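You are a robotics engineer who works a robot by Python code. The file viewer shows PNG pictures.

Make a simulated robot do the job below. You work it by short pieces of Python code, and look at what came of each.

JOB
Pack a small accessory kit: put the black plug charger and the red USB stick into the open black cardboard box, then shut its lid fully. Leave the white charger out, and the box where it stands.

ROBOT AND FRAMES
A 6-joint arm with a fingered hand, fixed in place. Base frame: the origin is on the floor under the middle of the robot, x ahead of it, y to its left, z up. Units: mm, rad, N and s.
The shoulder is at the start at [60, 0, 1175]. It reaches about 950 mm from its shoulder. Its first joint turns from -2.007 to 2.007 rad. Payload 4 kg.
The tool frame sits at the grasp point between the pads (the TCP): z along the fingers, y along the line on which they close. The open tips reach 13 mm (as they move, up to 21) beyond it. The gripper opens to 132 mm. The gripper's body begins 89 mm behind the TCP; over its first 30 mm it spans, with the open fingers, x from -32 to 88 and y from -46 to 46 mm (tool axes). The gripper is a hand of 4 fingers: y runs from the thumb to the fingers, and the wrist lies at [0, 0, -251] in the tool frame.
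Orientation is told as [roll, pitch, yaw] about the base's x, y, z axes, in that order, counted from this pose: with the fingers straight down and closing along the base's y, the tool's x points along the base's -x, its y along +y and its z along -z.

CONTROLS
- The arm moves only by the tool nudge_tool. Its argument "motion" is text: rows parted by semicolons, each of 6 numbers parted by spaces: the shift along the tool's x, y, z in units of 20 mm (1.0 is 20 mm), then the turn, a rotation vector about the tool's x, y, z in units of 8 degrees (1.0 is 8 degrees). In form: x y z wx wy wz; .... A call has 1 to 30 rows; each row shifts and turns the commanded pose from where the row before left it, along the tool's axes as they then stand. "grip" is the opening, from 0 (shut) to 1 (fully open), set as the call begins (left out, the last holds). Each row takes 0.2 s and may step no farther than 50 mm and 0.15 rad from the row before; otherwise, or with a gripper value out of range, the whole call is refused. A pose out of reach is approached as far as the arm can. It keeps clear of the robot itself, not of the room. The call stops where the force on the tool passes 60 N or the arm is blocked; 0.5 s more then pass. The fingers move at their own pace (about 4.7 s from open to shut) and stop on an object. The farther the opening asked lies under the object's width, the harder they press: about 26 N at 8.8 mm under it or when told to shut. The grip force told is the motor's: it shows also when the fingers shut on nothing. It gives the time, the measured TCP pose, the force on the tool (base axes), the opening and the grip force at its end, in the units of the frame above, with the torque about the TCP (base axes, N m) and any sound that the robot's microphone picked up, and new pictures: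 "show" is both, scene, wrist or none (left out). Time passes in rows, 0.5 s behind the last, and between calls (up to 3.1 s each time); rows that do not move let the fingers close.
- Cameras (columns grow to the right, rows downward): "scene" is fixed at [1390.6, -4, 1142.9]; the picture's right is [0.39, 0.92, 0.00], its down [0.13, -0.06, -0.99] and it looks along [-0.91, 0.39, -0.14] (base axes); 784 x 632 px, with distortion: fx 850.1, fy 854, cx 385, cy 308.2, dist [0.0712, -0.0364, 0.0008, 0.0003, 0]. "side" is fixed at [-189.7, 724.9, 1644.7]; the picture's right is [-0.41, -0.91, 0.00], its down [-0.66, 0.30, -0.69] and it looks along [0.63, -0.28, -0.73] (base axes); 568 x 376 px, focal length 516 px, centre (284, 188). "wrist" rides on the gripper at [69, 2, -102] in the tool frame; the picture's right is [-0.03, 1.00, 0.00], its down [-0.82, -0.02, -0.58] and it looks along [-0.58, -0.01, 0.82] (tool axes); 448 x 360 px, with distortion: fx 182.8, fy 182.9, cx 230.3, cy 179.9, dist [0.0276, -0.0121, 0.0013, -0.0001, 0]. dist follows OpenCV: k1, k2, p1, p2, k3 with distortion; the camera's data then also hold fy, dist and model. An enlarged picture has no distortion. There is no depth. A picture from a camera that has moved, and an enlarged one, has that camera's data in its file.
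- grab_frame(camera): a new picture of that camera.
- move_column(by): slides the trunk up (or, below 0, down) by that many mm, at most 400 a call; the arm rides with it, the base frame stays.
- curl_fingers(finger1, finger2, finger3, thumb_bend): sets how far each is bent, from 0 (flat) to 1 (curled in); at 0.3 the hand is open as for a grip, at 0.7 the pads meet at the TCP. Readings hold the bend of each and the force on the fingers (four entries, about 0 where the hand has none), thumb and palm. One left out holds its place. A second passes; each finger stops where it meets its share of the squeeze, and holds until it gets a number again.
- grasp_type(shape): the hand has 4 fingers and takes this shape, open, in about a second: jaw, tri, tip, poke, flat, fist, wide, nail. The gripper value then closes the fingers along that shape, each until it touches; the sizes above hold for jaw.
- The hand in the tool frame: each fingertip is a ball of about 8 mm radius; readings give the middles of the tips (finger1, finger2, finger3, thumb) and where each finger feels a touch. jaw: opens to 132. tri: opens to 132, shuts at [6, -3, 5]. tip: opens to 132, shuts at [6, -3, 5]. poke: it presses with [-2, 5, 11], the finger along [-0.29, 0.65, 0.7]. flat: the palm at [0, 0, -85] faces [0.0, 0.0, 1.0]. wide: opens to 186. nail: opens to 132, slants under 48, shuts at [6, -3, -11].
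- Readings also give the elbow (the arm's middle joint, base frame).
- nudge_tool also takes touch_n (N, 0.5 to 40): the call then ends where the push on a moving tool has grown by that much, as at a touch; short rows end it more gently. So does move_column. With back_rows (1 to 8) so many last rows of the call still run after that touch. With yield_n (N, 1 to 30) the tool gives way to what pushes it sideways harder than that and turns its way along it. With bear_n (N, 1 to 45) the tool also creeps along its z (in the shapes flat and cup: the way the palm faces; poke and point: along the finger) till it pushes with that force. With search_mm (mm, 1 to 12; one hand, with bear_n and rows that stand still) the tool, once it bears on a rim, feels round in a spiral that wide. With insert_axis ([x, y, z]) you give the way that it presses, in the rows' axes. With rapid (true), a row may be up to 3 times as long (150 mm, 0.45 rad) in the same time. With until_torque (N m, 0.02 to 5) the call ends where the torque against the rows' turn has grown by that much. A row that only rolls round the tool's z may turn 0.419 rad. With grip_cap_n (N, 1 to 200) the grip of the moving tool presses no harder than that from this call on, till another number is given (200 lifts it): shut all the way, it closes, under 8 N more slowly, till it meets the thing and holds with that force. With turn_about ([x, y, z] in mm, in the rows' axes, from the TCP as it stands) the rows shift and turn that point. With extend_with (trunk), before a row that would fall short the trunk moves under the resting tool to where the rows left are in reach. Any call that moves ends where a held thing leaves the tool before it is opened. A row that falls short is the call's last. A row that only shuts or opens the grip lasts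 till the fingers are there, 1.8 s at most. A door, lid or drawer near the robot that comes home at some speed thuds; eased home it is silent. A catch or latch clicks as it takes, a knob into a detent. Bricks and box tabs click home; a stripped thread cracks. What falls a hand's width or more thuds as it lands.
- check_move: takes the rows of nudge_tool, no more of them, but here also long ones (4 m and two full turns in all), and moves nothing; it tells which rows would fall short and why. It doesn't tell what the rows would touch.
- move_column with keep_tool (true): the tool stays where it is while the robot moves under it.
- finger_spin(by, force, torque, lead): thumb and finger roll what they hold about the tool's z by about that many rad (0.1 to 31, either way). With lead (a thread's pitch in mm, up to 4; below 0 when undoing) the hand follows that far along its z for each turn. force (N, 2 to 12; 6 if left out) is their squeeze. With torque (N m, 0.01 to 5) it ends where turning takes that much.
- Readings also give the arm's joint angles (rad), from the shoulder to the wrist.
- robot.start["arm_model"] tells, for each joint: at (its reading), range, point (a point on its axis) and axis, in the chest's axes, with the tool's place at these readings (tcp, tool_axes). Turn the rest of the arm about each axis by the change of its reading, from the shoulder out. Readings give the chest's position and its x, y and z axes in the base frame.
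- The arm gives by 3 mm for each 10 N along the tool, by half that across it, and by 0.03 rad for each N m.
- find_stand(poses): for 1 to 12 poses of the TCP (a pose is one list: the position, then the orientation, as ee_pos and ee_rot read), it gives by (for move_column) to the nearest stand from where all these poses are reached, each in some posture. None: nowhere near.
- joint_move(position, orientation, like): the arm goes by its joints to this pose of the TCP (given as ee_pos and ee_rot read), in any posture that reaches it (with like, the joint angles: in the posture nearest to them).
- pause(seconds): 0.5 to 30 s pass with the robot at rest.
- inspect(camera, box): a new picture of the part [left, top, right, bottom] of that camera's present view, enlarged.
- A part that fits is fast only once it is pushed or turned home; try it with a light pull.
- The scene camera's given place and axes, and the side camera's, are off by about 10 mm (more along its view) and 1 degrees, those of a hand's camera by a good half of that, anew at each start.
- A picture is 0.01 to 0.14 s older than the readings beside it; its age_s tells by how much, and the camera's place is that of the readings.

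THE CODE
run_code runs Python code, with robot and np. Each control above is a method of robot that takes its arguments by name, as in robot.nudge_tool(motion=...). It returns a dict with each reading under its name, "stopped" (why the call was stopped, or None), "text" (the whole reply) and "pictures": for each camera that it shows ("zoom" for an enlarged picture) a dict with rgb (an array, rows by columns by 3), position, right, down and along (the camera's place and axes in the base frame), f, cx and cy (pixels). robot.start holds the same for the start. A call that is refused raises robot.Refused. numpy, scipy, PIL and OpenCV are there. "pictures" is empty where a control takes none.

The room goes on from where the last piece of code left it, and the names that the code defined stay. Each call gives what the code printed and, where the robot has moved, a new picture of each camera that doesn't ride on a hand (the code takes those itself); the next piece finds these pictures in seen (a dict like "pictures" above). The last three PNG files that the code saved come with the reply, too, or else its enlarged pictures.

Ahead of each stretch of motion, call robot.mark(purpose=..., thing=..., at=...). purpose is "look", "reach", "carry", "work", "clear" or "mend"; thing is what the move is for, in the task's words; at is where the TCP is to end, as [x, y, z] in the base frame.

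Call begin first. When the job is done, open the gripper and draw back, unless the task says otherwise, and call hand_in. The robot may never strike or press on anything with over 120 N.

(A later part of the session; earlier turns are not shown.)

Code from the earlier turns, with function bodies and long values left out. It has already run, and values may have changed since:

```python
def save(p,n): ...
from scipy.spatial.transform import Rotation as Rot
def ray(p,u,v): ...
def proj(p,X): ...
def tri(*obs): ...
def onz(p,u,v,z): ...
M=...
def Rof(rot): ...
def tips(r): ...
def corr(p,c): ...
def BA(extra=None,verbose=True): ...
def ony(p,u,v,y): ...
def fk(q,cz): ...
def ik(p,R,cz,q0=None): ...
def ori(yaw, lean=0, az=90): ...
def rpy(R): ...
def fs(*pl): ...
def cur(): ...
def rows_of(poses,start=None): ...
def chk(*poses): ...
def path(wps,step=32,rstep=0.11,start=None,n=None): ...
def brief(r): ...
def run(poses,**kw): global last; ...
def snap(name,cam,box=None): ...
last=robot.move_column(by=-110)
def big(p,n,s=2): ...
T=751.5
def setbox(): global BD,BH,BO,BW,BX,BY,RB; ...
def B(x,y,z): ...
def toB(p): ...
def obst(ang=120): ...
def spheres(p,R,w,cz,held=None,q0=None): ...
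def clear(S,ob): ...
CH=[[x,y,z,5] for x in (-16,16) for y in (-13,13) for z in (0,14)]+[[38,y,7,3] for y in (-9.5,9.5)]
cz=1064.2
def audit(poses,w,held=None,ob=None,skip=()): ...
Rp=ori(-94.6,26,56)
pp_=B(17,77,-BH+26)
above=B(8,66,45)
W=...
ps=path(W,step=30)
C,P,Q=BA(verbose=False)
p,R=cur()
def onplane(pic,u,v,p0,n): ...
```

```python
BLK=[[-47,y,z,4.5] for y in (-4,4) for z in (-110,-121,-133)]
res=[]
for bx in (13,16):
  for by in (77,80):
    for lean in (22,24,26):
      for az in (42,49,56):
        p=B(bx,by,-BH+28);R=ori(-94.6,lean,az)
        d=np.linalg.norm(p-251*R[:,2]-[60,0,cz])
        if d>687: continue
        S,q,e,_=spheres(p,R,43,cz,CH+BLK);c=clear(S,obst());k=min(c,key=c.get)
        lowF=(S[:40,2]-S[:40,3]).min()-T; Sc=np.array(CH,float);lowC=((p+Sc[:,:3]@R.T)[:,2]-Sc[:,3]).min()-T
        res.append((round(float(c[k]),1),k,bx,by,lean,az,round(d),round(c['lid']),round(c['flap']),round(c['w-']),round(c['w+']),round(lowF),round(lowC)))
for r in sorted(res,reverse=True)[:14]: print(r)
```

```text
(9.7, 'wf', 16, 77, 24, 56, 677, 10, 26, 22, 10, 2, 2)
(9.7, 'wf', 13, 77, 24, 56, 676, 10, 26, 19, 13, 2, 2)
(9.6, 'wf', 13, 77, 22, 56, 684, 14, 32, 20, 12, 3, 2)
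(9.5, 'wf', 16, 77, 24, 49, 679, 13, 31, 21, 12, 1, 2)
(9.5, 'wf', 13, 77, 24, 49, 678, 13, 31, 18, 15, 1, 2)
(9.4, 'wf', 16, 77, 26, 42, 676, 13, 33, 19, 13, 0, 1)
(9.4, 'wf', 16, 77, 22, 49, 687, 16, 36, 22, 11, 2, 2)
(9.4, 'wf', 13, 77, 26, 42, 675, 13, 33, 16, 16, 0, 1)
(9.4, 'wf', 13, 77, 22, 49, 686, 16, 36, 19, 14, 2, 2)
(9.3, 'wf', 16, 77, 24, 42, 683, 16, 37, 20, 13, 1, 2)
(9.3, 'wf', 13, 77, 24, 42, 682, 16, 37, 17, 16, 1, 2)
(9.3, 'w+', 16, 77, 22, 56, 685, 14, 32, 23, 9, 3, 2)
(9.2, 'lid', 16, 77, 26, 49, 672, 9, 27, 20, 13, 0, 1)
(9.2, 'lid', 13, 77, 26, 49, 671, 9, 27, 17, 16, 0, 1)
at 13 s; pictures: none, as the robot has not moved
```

```python
Rp=ori(-94.6,24,49);pp_=B(16,77,-BH+28)
robot.mark(purpose='carry',thing='black plug charger',at=[float(v) for v in pp_])
ps=path([(B(16,76,-BH+40),Rp)],step=20)
audit(ps,30,CH+BLK)
run(ps)
if last['stopped'] is None and np.linalg.norm(last['contact_force'])<2.5:
    run([(B(16,77,-BH+z),Rp) for z in (37,34,32,30,28.5,27,25.5)],touch_n=2.0)
print(toB(last['ee_pos'])+[0,0,BH])
big(snap('w5','wrist'),'a.png')
big(snap('h5_d','side',[110,170,340,325]),'c.png')
```

```text
[430.2 669.9 856.6] step 8 0.01 flap 28 d 657 e 0.0 [-1.08, 1.16, 0.0, 0.88, -0.09, 0.66, 1.22]
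[432.1 671.5 841.7] step 15 0.01 flap 26 d 661 e 0.0 [-1.09, 1.2, 0.0, 0.84, -0.1, 0.67, 1.23]
[434.1 673.3 825.4] step 17 0.01 wf 17 d 666 e 0.0 [-1.09, 1.24, 0.0, 0.79, -0.12, 0.68, 1.24]
[436.2 675.1 809. ] step 17 0.01 wf 13 d 671 e 0.0 [-1.09, 1.29, 0.0, 0.74, -0.13, 0.7, 1.25]
[437.6 676.4 797.3] step 12 0.01 wf 11 d 675 e 0.0 [-1.09, 1.33, 0.0, 0.69, -0.14, 0.72, 1.26]
[438.4 677.1 791.5] step 6 0.00 wf 10 d 677 e 0.0 [-1.09, 1.35, 0.0, 0.66, -0.14, 0.73, 1.26]
t 14.9
stopped None
ee_pos [436.2, 676.4, 794.2]
ee_rot [0.26, 0.34, -1.605]
contact_force [0.0, 0.8, -0.4]
moment [-0.05, 0.02, 0.02]
gripper_width 31.4
gripper_force 16.3
finger forces [13.2, 13.4, 14.0, 0.1, 13.2, 0.0]
fingertips [[18.1, 22.2, 4.1], [-18.0, 21.6, 5.1], [-17.9, -22.1, 4.0], [18.6, -21.6, 4.4]]
joint angles [-1.091, 1.328, 0.0, 0.703, -0.141, 0.702, 1.26]
chest position [0.4, -0.0, 1064.2]
* touch [[15.6, 18.7, 4.0], [-16.3, 18.1, 5.6], [-15.5, -17.7, 5.1], [16.4, -17.8, 5.0]]
* joints allow a turn about the tool's z of [1.745, -4.189]
t 16.6
stopped stopped in row 6: the force on the tool changed by as much as was asked; the commanded pose now lies on the row's line, as far along as the tool got
ee_pos [440.1, 677.4, 782.4]
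ee_rot [0.252, 0.33, -1.607]
contact_force [0.5, -0.3, 0.6]
moment [-0.01, 0.01, -0.03]
gripper_width 31.4
gripper_force 16.2
finger forces [13.7, 14.1, 15.1, 0.0, 13.0, 0.0]
fingertips [[18.7, 22.3, 4.9], [-18.0, 21.6, 5.1], [-17.9, -22.1, 4.0], [18.6, -21.6, 4.4]]
joint angles [-1.089, 1.374, 0.0, 0.63, -0.134, 0.737, 1.25]
chest position [0.4, -0.1, 1064.1]
* touch [[16.1, 17.5, 4.0], [-17.1, 18.5, 5.0], [-16.4, -16.7, 4.2], [15.6, -18.3, 4.9]]
* joints allow a turn about the tool's z of [1.745, -4.189]
* stopped in row 6 the force on the tool changed by as much as was asked; the commanded pose now lies on the row's line, as far along as the tool got
[17.7 76.5 30.9]
at 17 s; pictures: scene, side, a.png, c.png
```

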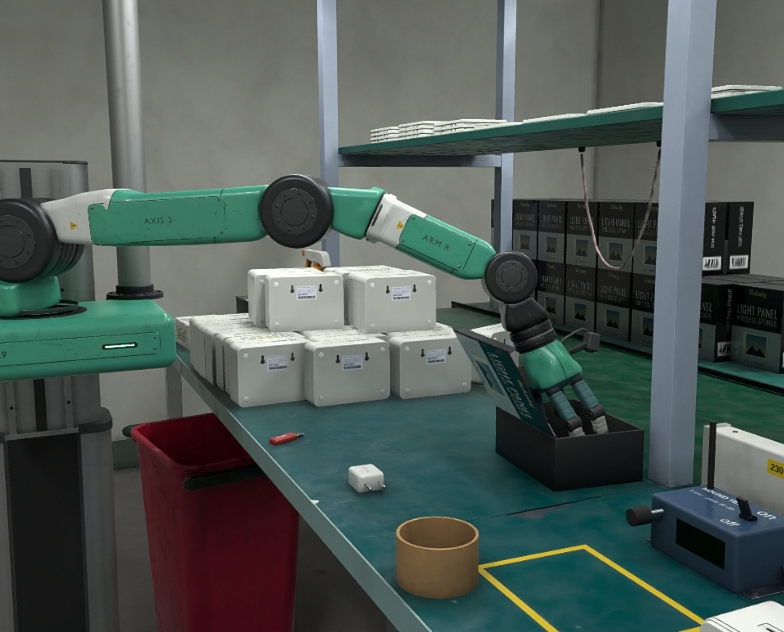

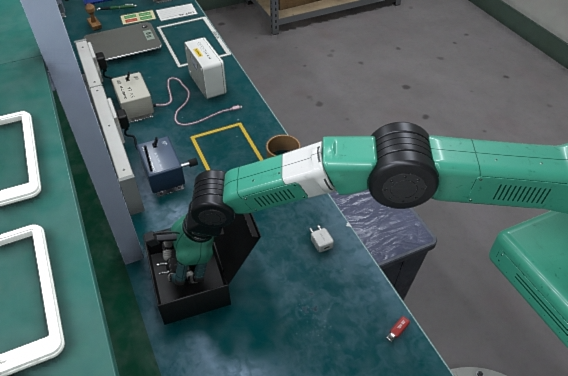

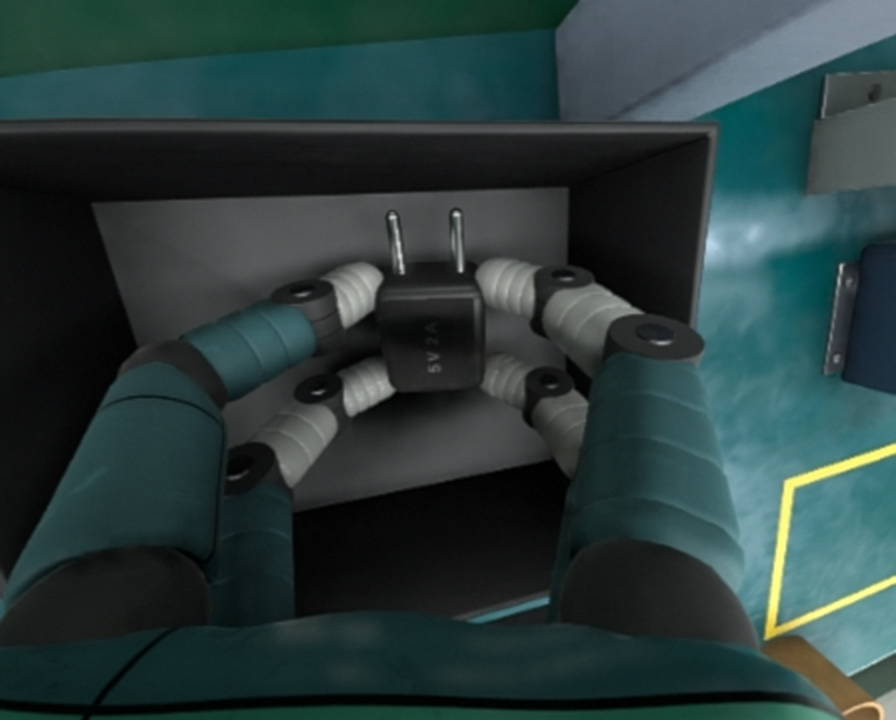

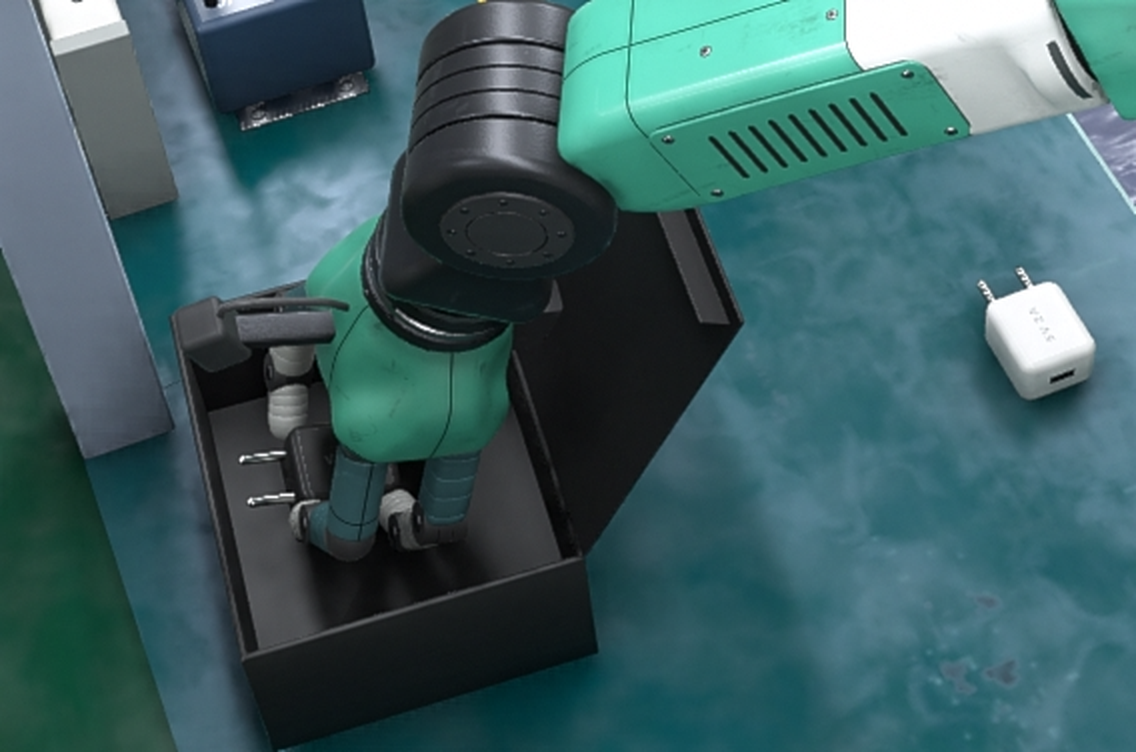

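```python
out1=B(10,70,55)
robot.mark(purpose='clear',thing='black plug charger',at=[float(v) for v in out1])
p,R=cur()
p1=p+np.array([-1,0,1.0])
ps=[(p,R),(p,R),(p1,R),(p1,R)]+path([(B(14,76,-BH+62),Rp),(out1,Rp)],step=22,start=(p1,R))
audit(ps,47,BLK)
run(ps,grip=47/132)
big(snap('w6','wrist'),'a.png')
big(snap('h6_d','side',[110,170,340,325]),'c.png')
```

```text
[440.1 677.4 782.4] step 0 0.00 w+ 9 d 680 e 0.0 [-1.09, 1.38, 0.0, 0.62, -0.13, 0.74, 1.25]
[440.1 677.4 782.4] step 0 0.00 w+ 9 d 680 e 0.0 [-1.09, 1.38, 0.0, 0.62, -0.13, 0.74, 1.25]
[439.1 677.4 783.4] step 1 0.00 w+ 10 d 680 e 0.0 [-1.09, 1.37, 0.0, 0.63, -0.13, 0.74, 1.25]
[439.1 677.4 783.4] step 0 0.00 w+ 10 d 680 e 0.0 [-1.09, 1.37, 0.0, 0.63, -0.13, 0.74, 1.25]
[438.2 677.4 792.9] step 10 0.00 w+ 11 d 678 e 0.0 [-1.09, 1.35, 0.0, 0.65, -0.14, 0.74, 1.25]
[436.5 677.2 811.8] step 19 0.00 w+ 13 d 676 e 0.0 [-1.09, 1.31, 0.0, 0.69, -0.14, 0.75, 1.26]
[434.9 676.5 832.6] step 21 0.00 wf 25 d 674 e 0.0 [-1.1, 1.27, 0.0, 0.71, -0.14, 0.76, 1.26]
[433.4 674.5 853.4] step 21 0.00 wf 35 d 672 e 0.0 [-1.1, 1.22, 0.0, 0.73, -0.14, 0.78, 1.26]
[432.4 672.6 868.2] step 15 0.00 flap 40 d 670 e 0.0 [-1.1, 1.19, 0.0, 0.75, -0.14, 0.79, 1.25]
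[431.9 671.6 875.7] step 8 0.00 flap 42 d 669 e 0.0 [-1.1, 1.18, 0.0, 0.76, -0.14, 0.8, 1.25]
t 19.8
stopped None
ee_pos [431.6, 670.4, 875.5]
ee_rot [0.263, 0.328, -1.613]
contact_force [0.2, -0.2, -0.2]
moment [-0.01, 0.0, 0.01]
gripper_width 47.8
gripper_force 0.1
finger forces [0.0, 0.1, 0.1, 0.0, 0.0, 0.0]
fingertips [[17.8, 31.8, 5.0], [-18.4, 31.3, 5.1], [-17.8, -31.2, 4.9], [18.1, -31.0, 5.1]]
joint angles [-1.1, 1.18, 0.0, 0.761, -0.148, 0.801, 1.267]
chest position [0.4, 0.1, 1064.2]
* joints allow a turn about the tool's z of [1.745, -4.189]
at 20 s; pictures: scene, side, a.png, c.png
```

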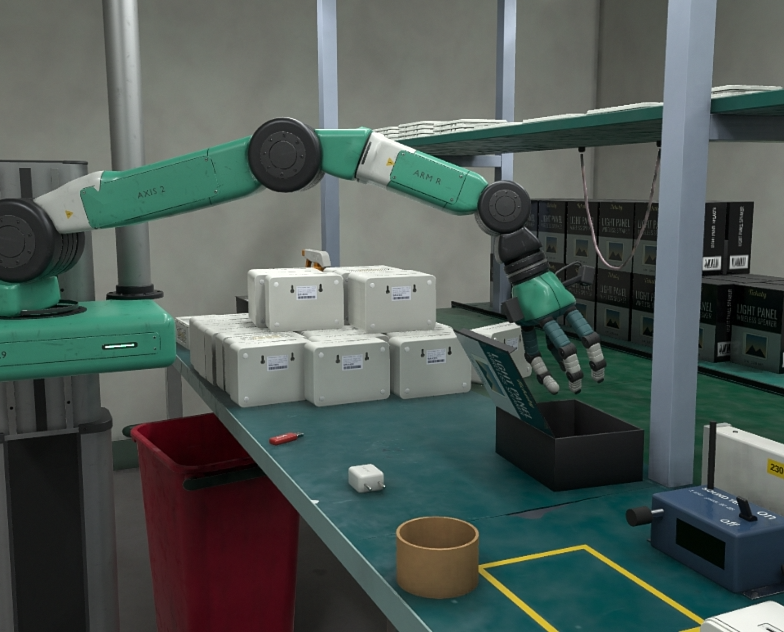

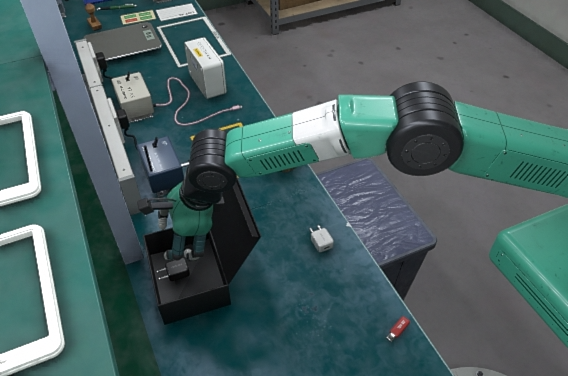

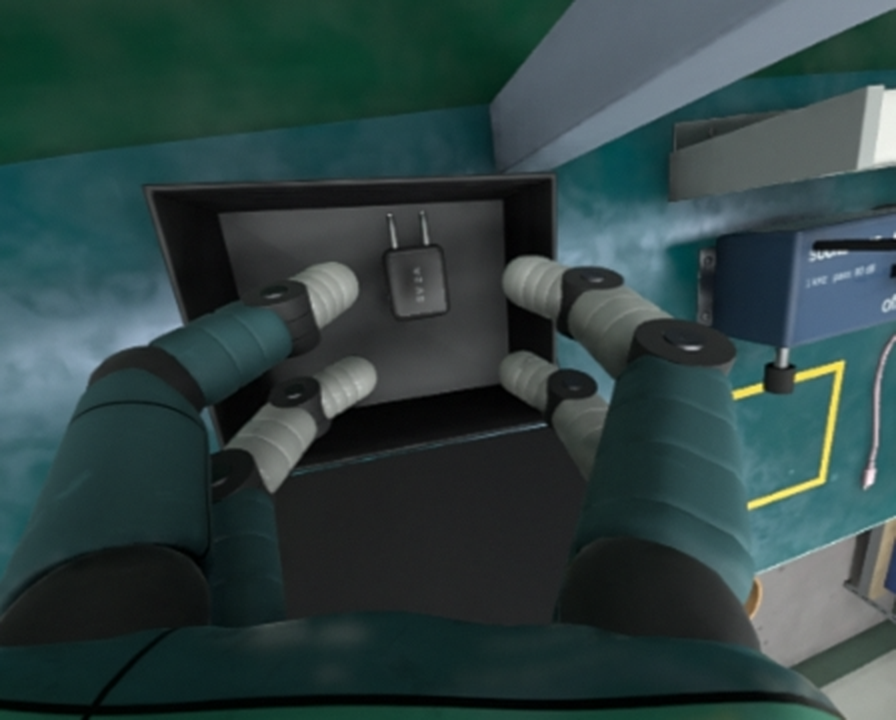

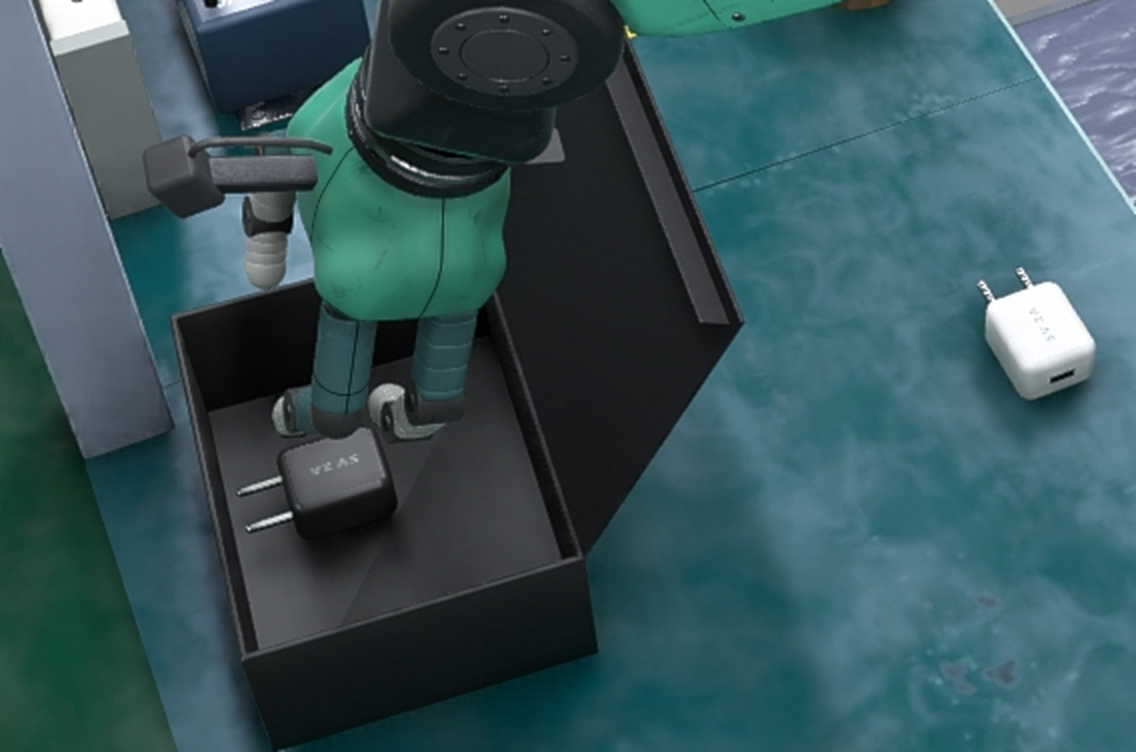

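```python
chg=tri((Q['w6'],419/2,284/2),(Q['h6_d'],335/2,465/2));print(chg,toB(chg[0]))
ub=np.array([onz(Q['us_d'],u,v,T+6) for u,v in [(316,105),(363,139),(281,242),(235,203)]]);print(ub,ub.mean(0),P['usb_txt'],(P['usb_h1']+P['usb_h2'])/2)
robot.mark(purpose='reach',thing='red USB stick',at=[152,340,752])
last=robot.grasp_type(shape='nail');brief(last)
big(snap('w7','wrist'),'a.png')
```

```text
(array([443.2, 682.7, 778. ]), array([0.8, 0.8])) [ 20.4  82.1 -42.6]
[[170.5 320.4 757.5]
 [154.2 313.4 757.5]
 [135.1 356.2 757.5]
 [152.1 362.1 757.5]] [153.  338.  757.5] [154.9 334.3 760.7] [141.7 365.4 758.3]
t 20.7
stopped None
ee_pos [431.5, 670.3, 875.2]
ee_rot [0.263, 0.328, -1.613]
contact_force [0.2, -0.4, 0.6]
moment [-0.03, 0.01, -0.01]
gripper_width 124.6
gripper_force 0.0
finger forces [0.1, 0.1, 0.0, 0.1, 0.0, 0.0]
fingertips [[18.0, 73.7, 5.9], [-18.0, 74.1, 5.2], [-17.8, -74.9, 5.8], [18.6, -72.7, 5.4]]
joint angles [-1.1, 1.182, 0.0, 0.759, -0.148, 0.801, 1.267]
chest position [0.4, -0.0, 1064.2]
at 21 s; pictures: scene, side, a.png
```

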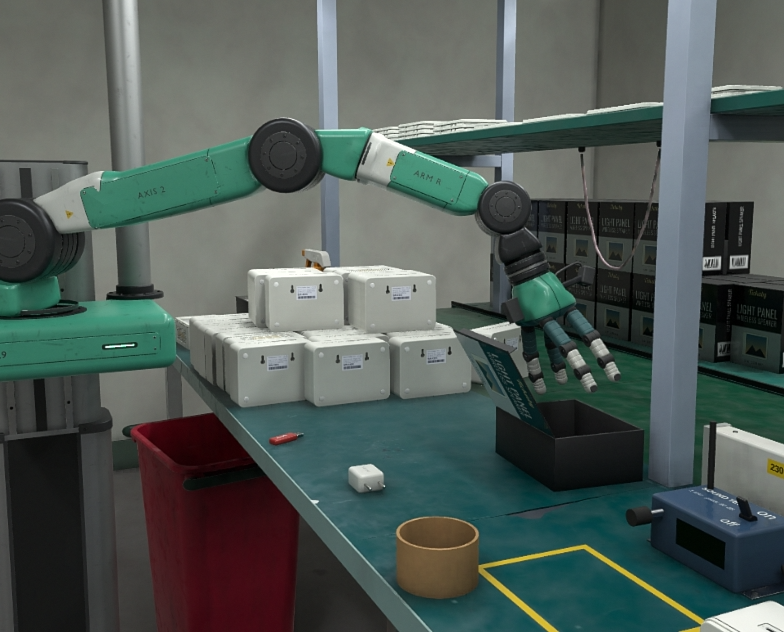

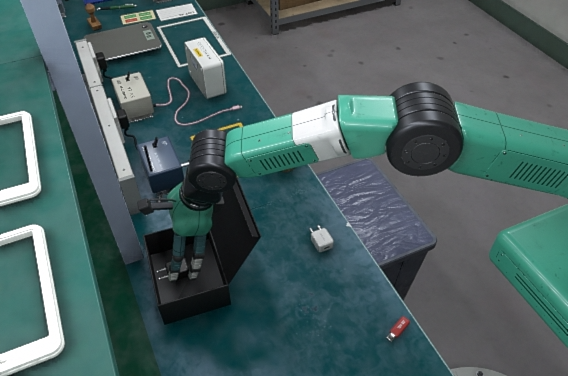

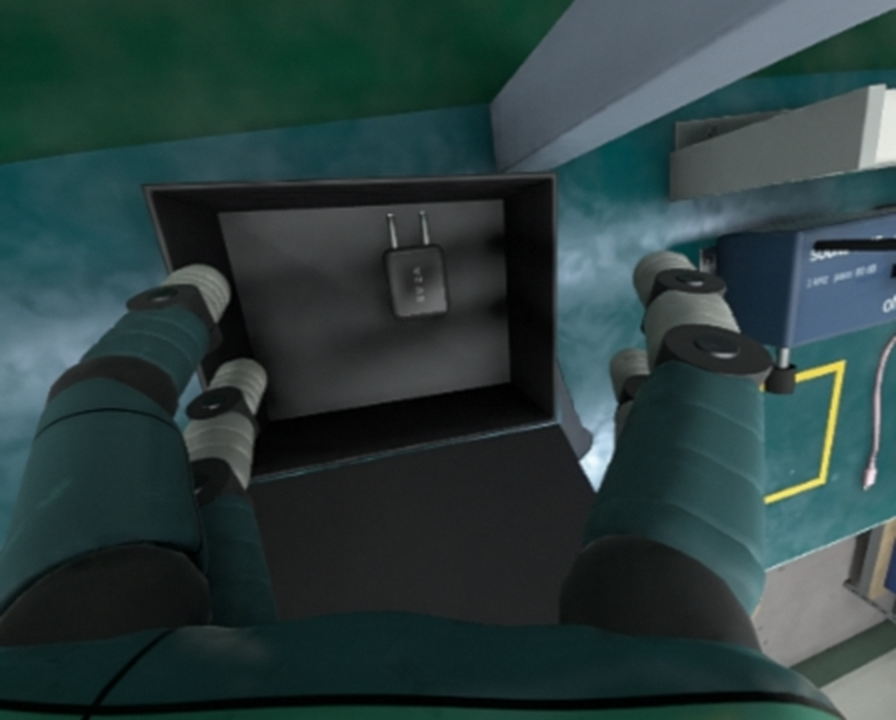

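```python
Ru=ori(-66);pu=np.array([151.8,340.7,790])-6*Ru[:,0]
ps=path([([310,645,895],ori(-90,16,60)),([205,540,880],ori(-80,7,70)),([162,385,830],ori(-68,1,70)),(pu,Ru)],step=34)
audit(ps,132,BLK)
t=robot.check_move(motion=rows_of(ps))['text'];print(t)
mn=min(min(clear(spheres(p,R,132,cz,BLK)[0],obst()).values()) for p,R in ps)
assert t.startswith('every') and mn>12,mn
run(ps,grip=30/132);r8=last
big(snap('w8','wrist'),'a.png')
save(snap('h8_s','scene',[200,330,370,467]),'b.png')
big(snap('w8t','wrist',[125,85,305,229]),'c.png')
```

```text
[415.4 669.8 879.2] step 17 0.02 w- 23 d 665 e 0.0 [-1.12, 1.15, 0.0, 0.81, -0.14, 0.8, 1.27]
[384.4 666.1 886.1] step 32 0.04 w- 37 d 656 e 0.0 [-1.15, 1.1, 0.0, 0.89, -0.12, 0.8, 1.27]
[352.2 658.9 891.7] step 33 0.05 flap 47 d 644 e 0.0 [-1.18, 1.04, 0.0, 0.99, -0.09, 0.79, 1.27]
[322.6 649.6 894.7] step 31 0.05 flap 50 d 633 e 0.0 [-1.21, 0.99, 0.0, 1.07, -0.07, 0.79, 1.26]
[295.2 638.1 894.7] step 30 0.05 lid 40 d 620 e 0.0 [-1.23, 0.95, 0.0, 1.16, -0.06, 0.77, 1.25]
[268.1 619.1 892.7] step 33 0.05 lid 23 d 602 e 0.0 [-1.26, 0.9, 0.0, 1.27, -0.05, 0.75, 1.24]
[242.6 594.4 889.2] step 36 0.05 lid 5 d 580 e 0.0 [-1.28, 0.85, 0.0, 1.39, -0.03, 0.72, 1.21]
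[220.9 567.1 884.8] step 35 0.05 lid 19 d 556 e 0.0 [-1.3, 0.8, 0.0, 1.51, -0.02, 0.68, 1.19]
[204.9 539.9 880. ] step 32 0.05 lid 41 d 533 e 0.0 [-1.31, 0.76, 0.0, 1.63, -0.02, 0.64, 1.15]
[193.4 511.8 874. ] step 31 0.05 lid 56 d 508 e 0.0 [-1.32, 0.72, 0.0, 1.73, -0.02, 0.59, 1.11]
[183.6 480.9 866. ] step 33 0.05 lid 78 d 481 e 0.0 [-1.32, 0.69, 0.0, 1.85, -0.01, 0.53, 1.07]
[175.3 449.  856.2] step 34 0.05 lid 104 d 453 e 0.0 [-1.32, 0.66, 0.0, 1.96, -0.01, 0.47, 1.02]
[168.4 417.5 844.7] step 34 0.04 lid 131 d 424 e 0.0 [-1.32, 0.65, 0.0, 2.07, -0.01, 0.4, 0.97]
[162.6 388.2 831.6] step 33 0.03 white 128 d 397 e 0.0 [-1.31, 0.64, 0.0, 2.17, -0.01, 0.32, 0.94]
[157.9 361.7 814.3] step 32 0.02 white 127 d 373 e 0.0 [-1.31, 0.66, 0.0, 2.25, -0.0, 0.22, 0.91]
[155.3 343.9 798.4] step 24 0.01 white 127 d 357 e 0.0 [-1.3, 0.69, 0.0, 2.31, -0.0, 0.14, 0.89]
[154.2 335.2 790. ] step 12 0.01 white 128 d 349 e 0.0 [-1.3, 0.71, 0.0, 2.34, 0.0, 0.1, 0.88]
every row is in reach
fingertips at the last pose, as now bent (base frame): [[215.0, 383.0, 783.0], [230.0, 350.0, 783.0], [95.0, 290.0, 782.0], [80.0, 322.0, 784.0]]
Traceback (most recent call last):
  File "code26", line 6, in <module>
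    assert t.startswith('every') and mn>12,mn
           ^^^^^^^^^^^^^^^^^^^^^^^^^^^^^^^
AssertionError: 4.760265179797706
at 21 s; pictures: scene, side
```

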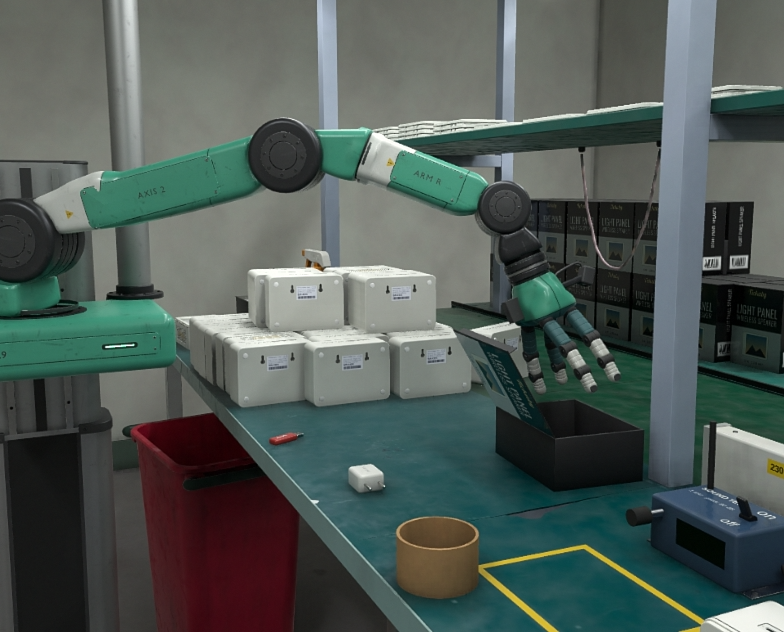

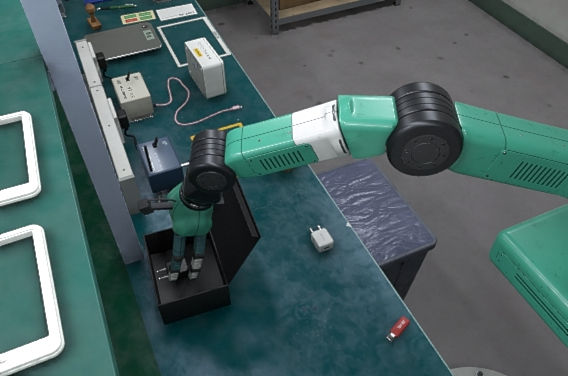

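```python
ps=path([([300,655,893],ori(-90,16,60)),([190,560,890],ori(-80,7,70)),(pu+[0,0,65],Ru)],step=34)
cl=[min(clear(spheres(p,R,132,cz,BLK)[0],obst()).values()) for p,R in ps];print(np.array(cl))
print(np.round(ik(pu-[0,0,40],Ru,cz-65)[0],2).tolist())
print(clear(spheres(B(-15,55,-BH+15),ori(-94.6,15,80),30,cz-65,BLK)[0],obst()))
t=robot.check_move(motion=rows_of(ps))['text'];print(t)
assert t.startswith('every') and min(cl)>15
run(ps,grip=30/132)
if last['stopped'] is None:
    last=robot.move_column(by=-65);brief(last)
r8=last;cz=last['chest position'][2]
big(snap('w8','wrist'),'a.png')
save(snap('h8_s','scene',[200,330,370,467]),'b.png')
big(snap('w8t','wrist',[125,85,305,229]),'c.png')
```

```text
[ 21.8  35.6  47.4  55.2  51.   37.8  27.   36.7  48.7  60.2  74.4  89.3 109.  132.8 149.1 147.3 146.6]
[-1.3, 0.63, 0.0, 2.34, 0.0, 0.17, 0.88]
{'lid': np.float64(-2.289587256614913), 'flap': np.float64(21.51334477254172), 'wh': np.float64(7.394921148280318), 'wf': np.float64(45.30540319050536), 'w-': np.float64(0.7165647925535428), 'w+': np.float64(35.75053436338677), 'post': np.float64(78.52648856774172), 'shelf': np.float64(222.31594709569413), 'white': np.float64(200.2900832759426)}
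every row is in reach
fingertips at the last pose, as now bent (base frame): [[215.0, 383.0, 848.0], [230.0, 350.0, 848.0], [95.0, 289.0, 847.0], [80.0, 322.0, 849.0]]
t 24.5
stopped None
ee_pos [154.3, 334.8, 852.0]
ee_rot [0.001, 0.007, -1.148]
contact_force [-0.1, -0.4, 0.3]
moment [0.01, 0.0, 0.05]
gripper_width 28.8
gripper_force 0.1
finger forces [0.0, 0.1, 0.0, 0.0, 0.0, 0.1]
fingertips [[17.9, 23.5, -11.1], [-18.6, 23.8, -10.9], [-17.9, -23.4, -10.7], [18.0, -22.5, -11.2]]
joint angles [-1.292, 0.529, 0.0, 2.339, 0.01, 0.267, 0.859]
chest position [0.3, -0.1, 1064.2]
* joints allow a turn about the tool's z of [2.094, -3.84]
t 25.9
stopped None
ee_pos [155.0, 334.1, 788.3]
ee_rot [0.003, 0.006, -1.148]
contact_force [0.7, -0.3, -0.2]
moment [-0.03, -0.03, 0.01]
gripper_width 28.8
gripper_force 0.0
finger forces [0.1, 0.0, 0.1, 0.0, 0.0, 0.0]
fingertips [[17.9, 23.5, -11.1], [-18.6, 23.8, -10.9], [-17.9, -23.4, -10.7], [18.0, -22.5, -11.2]]
joint angles [-1.292, 0.529, 0.0, 2.335, 0.01, 0.272, 0.859]
chest position [0.2, -0.5, 999.7]
at 26 s; pictures: scene, side, a.png, b.png, c.png
```

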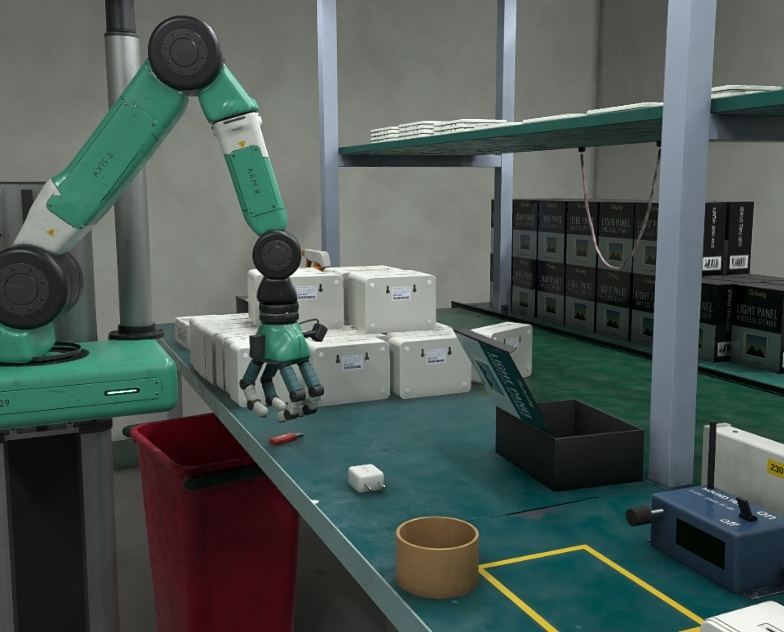

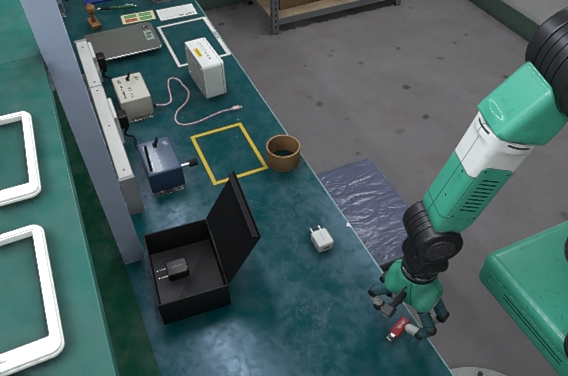

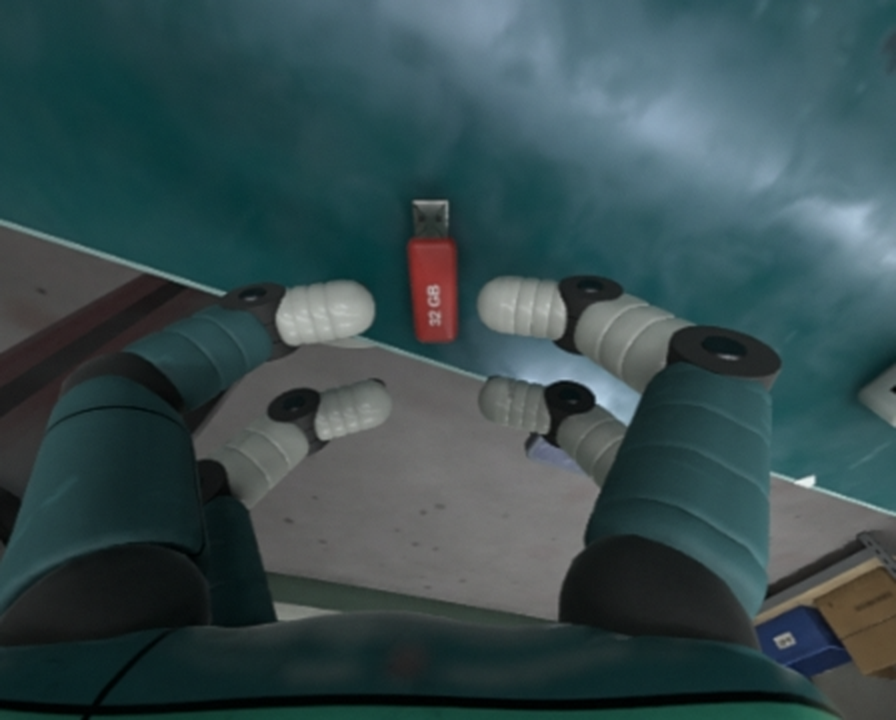

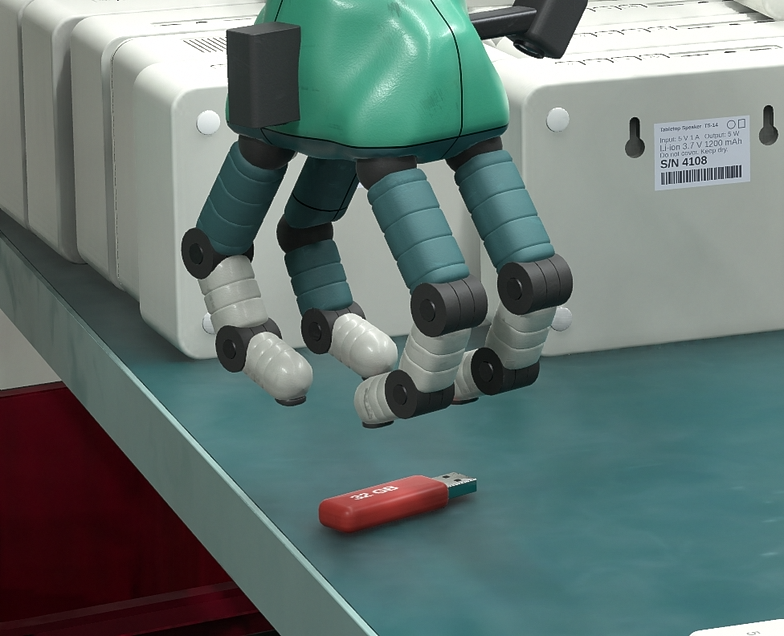

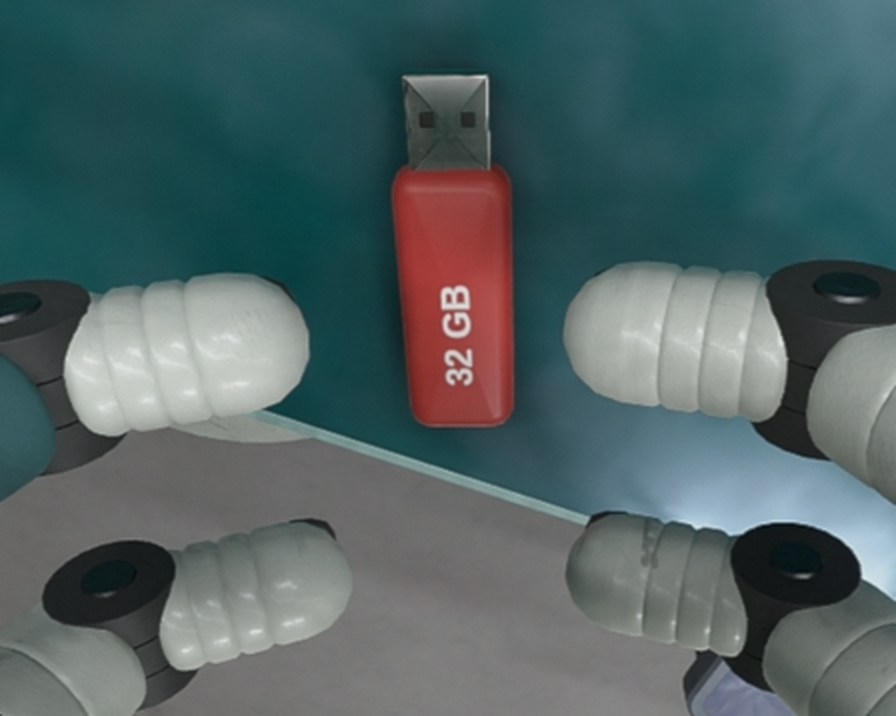

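```python
M['usb_txt'].append(('w8t',457/2,335/2));M['usb_h1'].append(('w8t',427/2,120/2));M['usb_h2'].append(('w8t',468/2,120/2))
p,R=cur()
for k in ('usb_txt','usb_h1','usb_h2'): print(k,P[k],tri(*[(Q[a],u,v) for a,u,v in M[k]]))
ub=np.array([onz(Q['w8t'],u/2,v/2,T+h) for u,v,h in [(391,168,6),(512,167,6),(515,427,7),(411,428,7)]])
print(ub,ub.mean(0),(ub-p)@R)
d=ub[0]+ub[1]-ub[2]-ub[3];print(np.degrees(np.arctan2(d[1],d[0]))-180)
print([proj(Q['w8t'],t)*2 for t in tips(r8)])
print([proj(Q['h8_s'],t) for t in tips(r8)])
save(snap('h8_d','side',[350,280,445,343]),'b.png')
print([proj(Q['h8_d'],t) for t in tips(r8)])
```

```text
usb_txt [154.9 334.3 760.7] (array([155.1, 334.7, 760.5]), array([0.3, 0.6, 0.9]))
usb_h1 [139.  364.3 758.3] (array([139.5, 364.4, 758.2]), array([0.4, 0.5, 0.8]))
usb_h2 [144.4 366.5 758.3] (array([144.9, 366.6, 758.2]), array([0.3, 0.6, 0.8]))
[[137.5 356.2 757.5]
 [154.  363.1 757.5]
 [171.3 321.6 758.5]
 [154.5 314.6 758.5]] [154.3 338.9 758. ] [[ 27.2  -7.   30.9]
 [ 26.7  10.9  31. ]
 [-18.3   9.6  29.7]
 [-17.8  -8.6  29.7]]
-67.55077352902235
[array([623.6, 353.2]), array([617. , 584.3]), array([279.4, 589.6]), array([228.4, 365.6])]
[array([458.4, 380.6]), array([374.3, 404. ]), array([283.3, 379.5]), array([368.1, 357.2])]
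[array([231.1, 194.8]), array([295.8, 116.4]), array([426.1, 208.5]), array([360.4, 286.3])]
at 26 s; pictures: b.png
```

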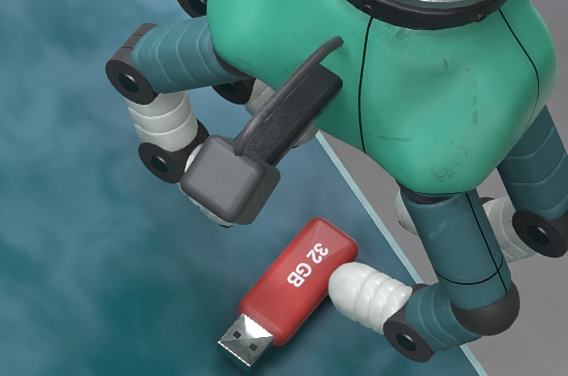

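```python
Ru=ori(-67);g=np.array([153.9,338.6,755.0])
robot.mark(purpose='reach',thing='red USB stick',at=[153.9,338.6,751])
run(path([(g+[0,-0.5,14],Ru),(g,Ru)],step=12))
big(snap('w9t','wrist',[125,85,305,229]),'c.png')
save(snap('h9_s','scene',[222,375,352,480]),'b.png')
```

```text
t 27.2
stopped None
ee_pos [154.2, 338.6, 754.9]
ee_rot [-0.006, -0.003, -1.171]
contact_force [-0.2, 0.7, 0.4]
moment [0.01, 0.05, 0.0]
gripper_width 28.8
gripper_force 0.0
finger forces [0.0, 0.0, 0.0, 0.0, 0.0, 0.0]
fingertips [[17.9, 23.5, -11.1], [-18.6, 23.8, -10.9], [-17.9, -23.4, -10.7], [18.0, -22.5, -11.2]]
joint angles [-1.297, 0.628, 0.0, 2.321, 0.017, 0.197, 0.878]
chest position [0.2, -0.5, 999.7]
* joints allow a turn about the tool's z of [2.094, -3.84]
at 27 s; pictures: scene, side, c.png, b.png
```

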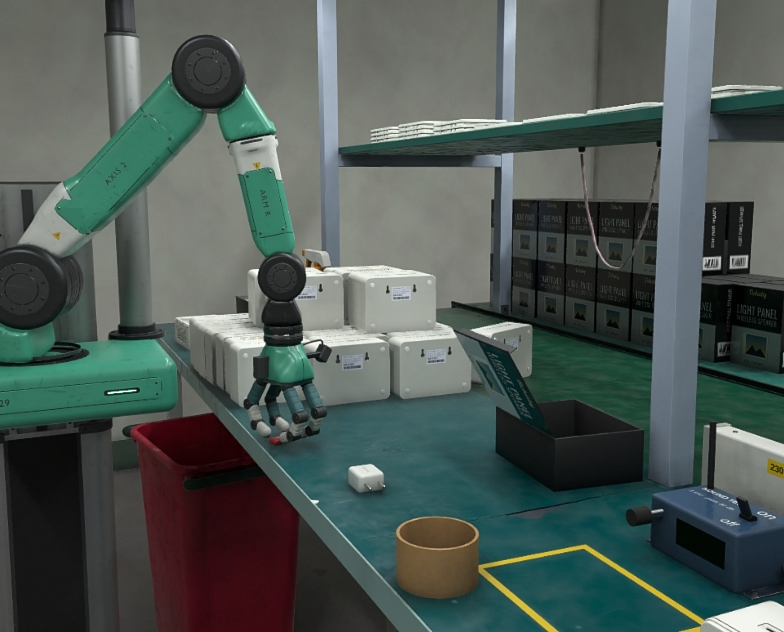

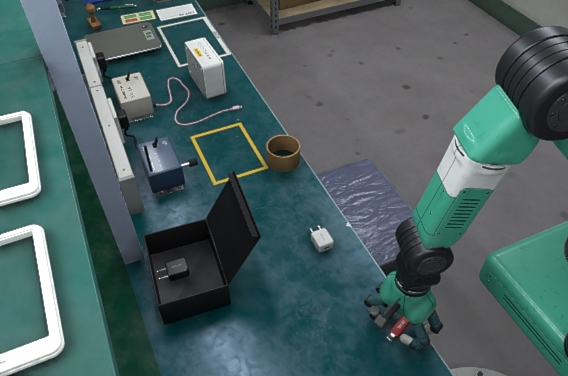

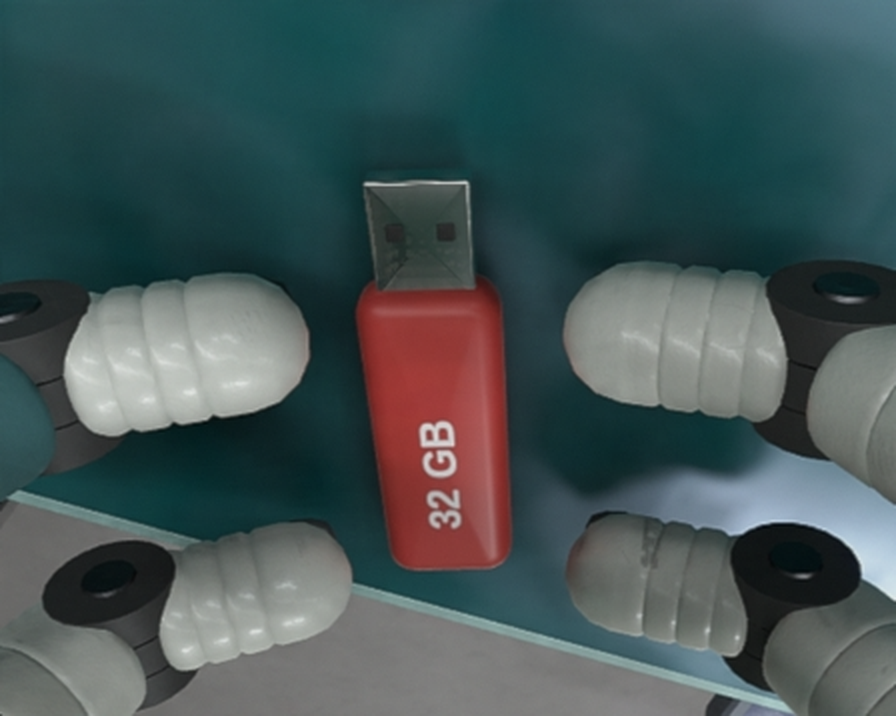

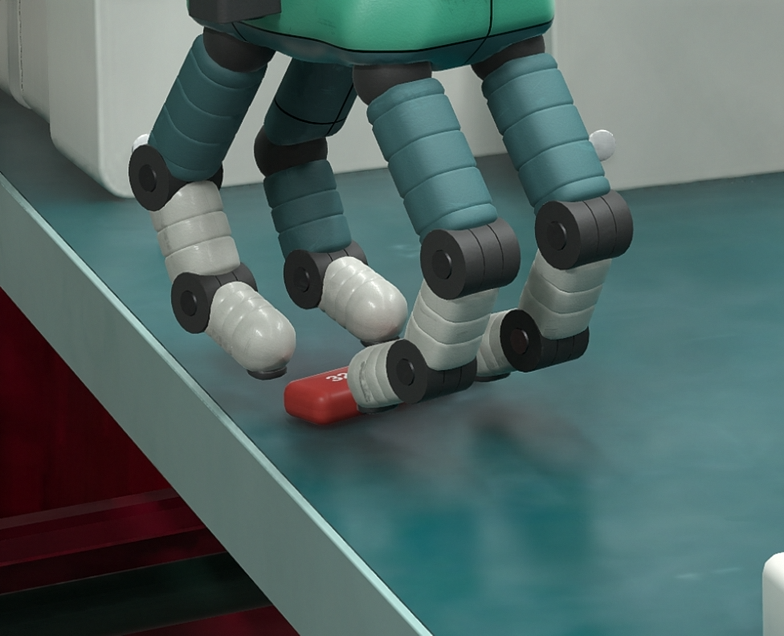

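```python
p,R=cur()
ub=np.array([onz(Q['w9t'],u/2,v/2,T+h) for u,v,h in [(356,283,6),(501,281,6),(512,570,7),(392,571,7)]]);print((ub-p)@R)
still=lambda n:'; '.join(['0 0 0 0 0 0']*n)
last=robot.nudge_tool(motion=still(6),bear_n=3);brief(last)
```

```text
[[ 24.1  -9.   -2.6]
 [ 23.8   8.3  -2.7]
 [-21.4   7.9  -3.6]
 [-20.9  -9.7  -3.5]]
t 28.8
stopped None
ee_pos [155.6, 340.0, 748.3]
ee_rot [-0.006, -0.003, -1.171]
contact_force [0.1, 0.2, 0.4]
moment [-0.03, -0.02, 0.02]
gripper_width 28.8
gripper_force 0.0
finger forces [0.1, 0.0, 0.0, 0.1, 0.1, 0.0]
fingertips [[17.9, 23.5, -11.1], [-18.6, 23.8, -10.9], [-17.9, -23.4, -10.7], [18.0, -22.5, -11.2]]
joint angles [-1.297, 0.644, 0.0, 2.321, 0.019, 0.18, 0.876]
chest position [0.2, -0.5, 999.7]
* mean force [-0.16, 0.16, -0.21]
* joints allow a turn about the tool's z of [2.094, -3.84]
at 29 s; pictures: scene, side
```

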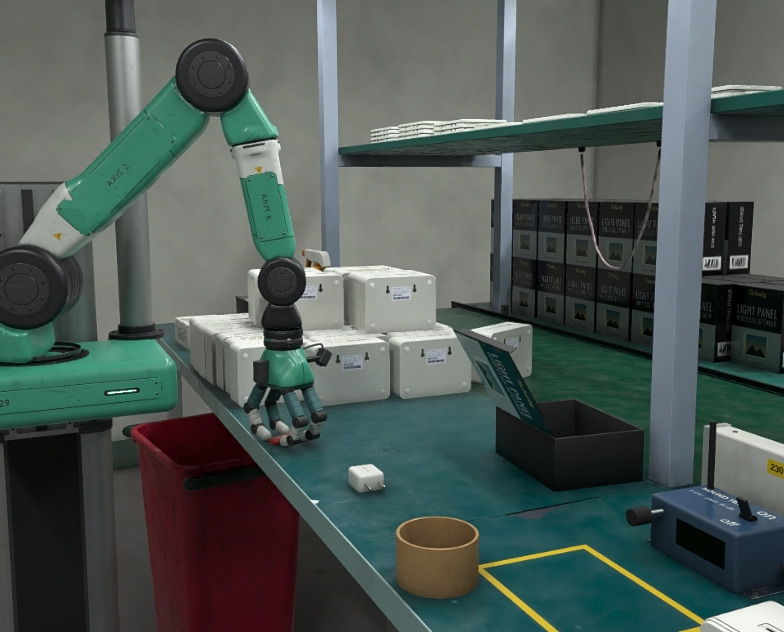

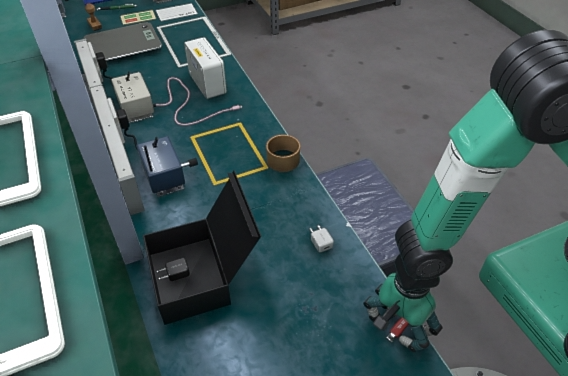

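```python
last=robot.nudge_tool(motion=still(4),bear_n=3);brief(last)
big(snap('w10t','wrist',[125,85,305,229]),'c.png')
save(snap('h10_s','scene',[222,375,352,480]),'b.png')
```

```text
t 29.7
stopped None
ee_pos [154.3, 339.7, 747.2]
ee_rot [-0.006, -0.003, -1.171]
contact_force [0.2, 0.4, 5.5]
moment [0.0, -0.02, 0.01]
gripper_width 29.0
gripper_force 0.0
finger forces [1.3, 1.4, 1.4, 0.0, 1.3, 0.0]
fingertips [[17.9, 23.5, -11.1], [-18.6, 23.8, -10.9], [-17.9, -23.4, -10.7], [18.0, -22.5, -11.2]]
joint angles [-1.297, 0.649, 0.0, 2.321, 0.019, 0.175, 0.876]
chest position [0.1, -0.7, 999.7]
* mean force [-0.09, 0.26, 0.84]
* touch [[18.9, 18.1, -3.3], [-18.4, 17.5, -3.3], [-17.4, -17.9, -3.0], [19.0, -20.8, -2.6]]
* joints allow a turn about the tool's z of [2.094, -3.84]
at 30 s; pictures: scene, side, c.png, b.png
```

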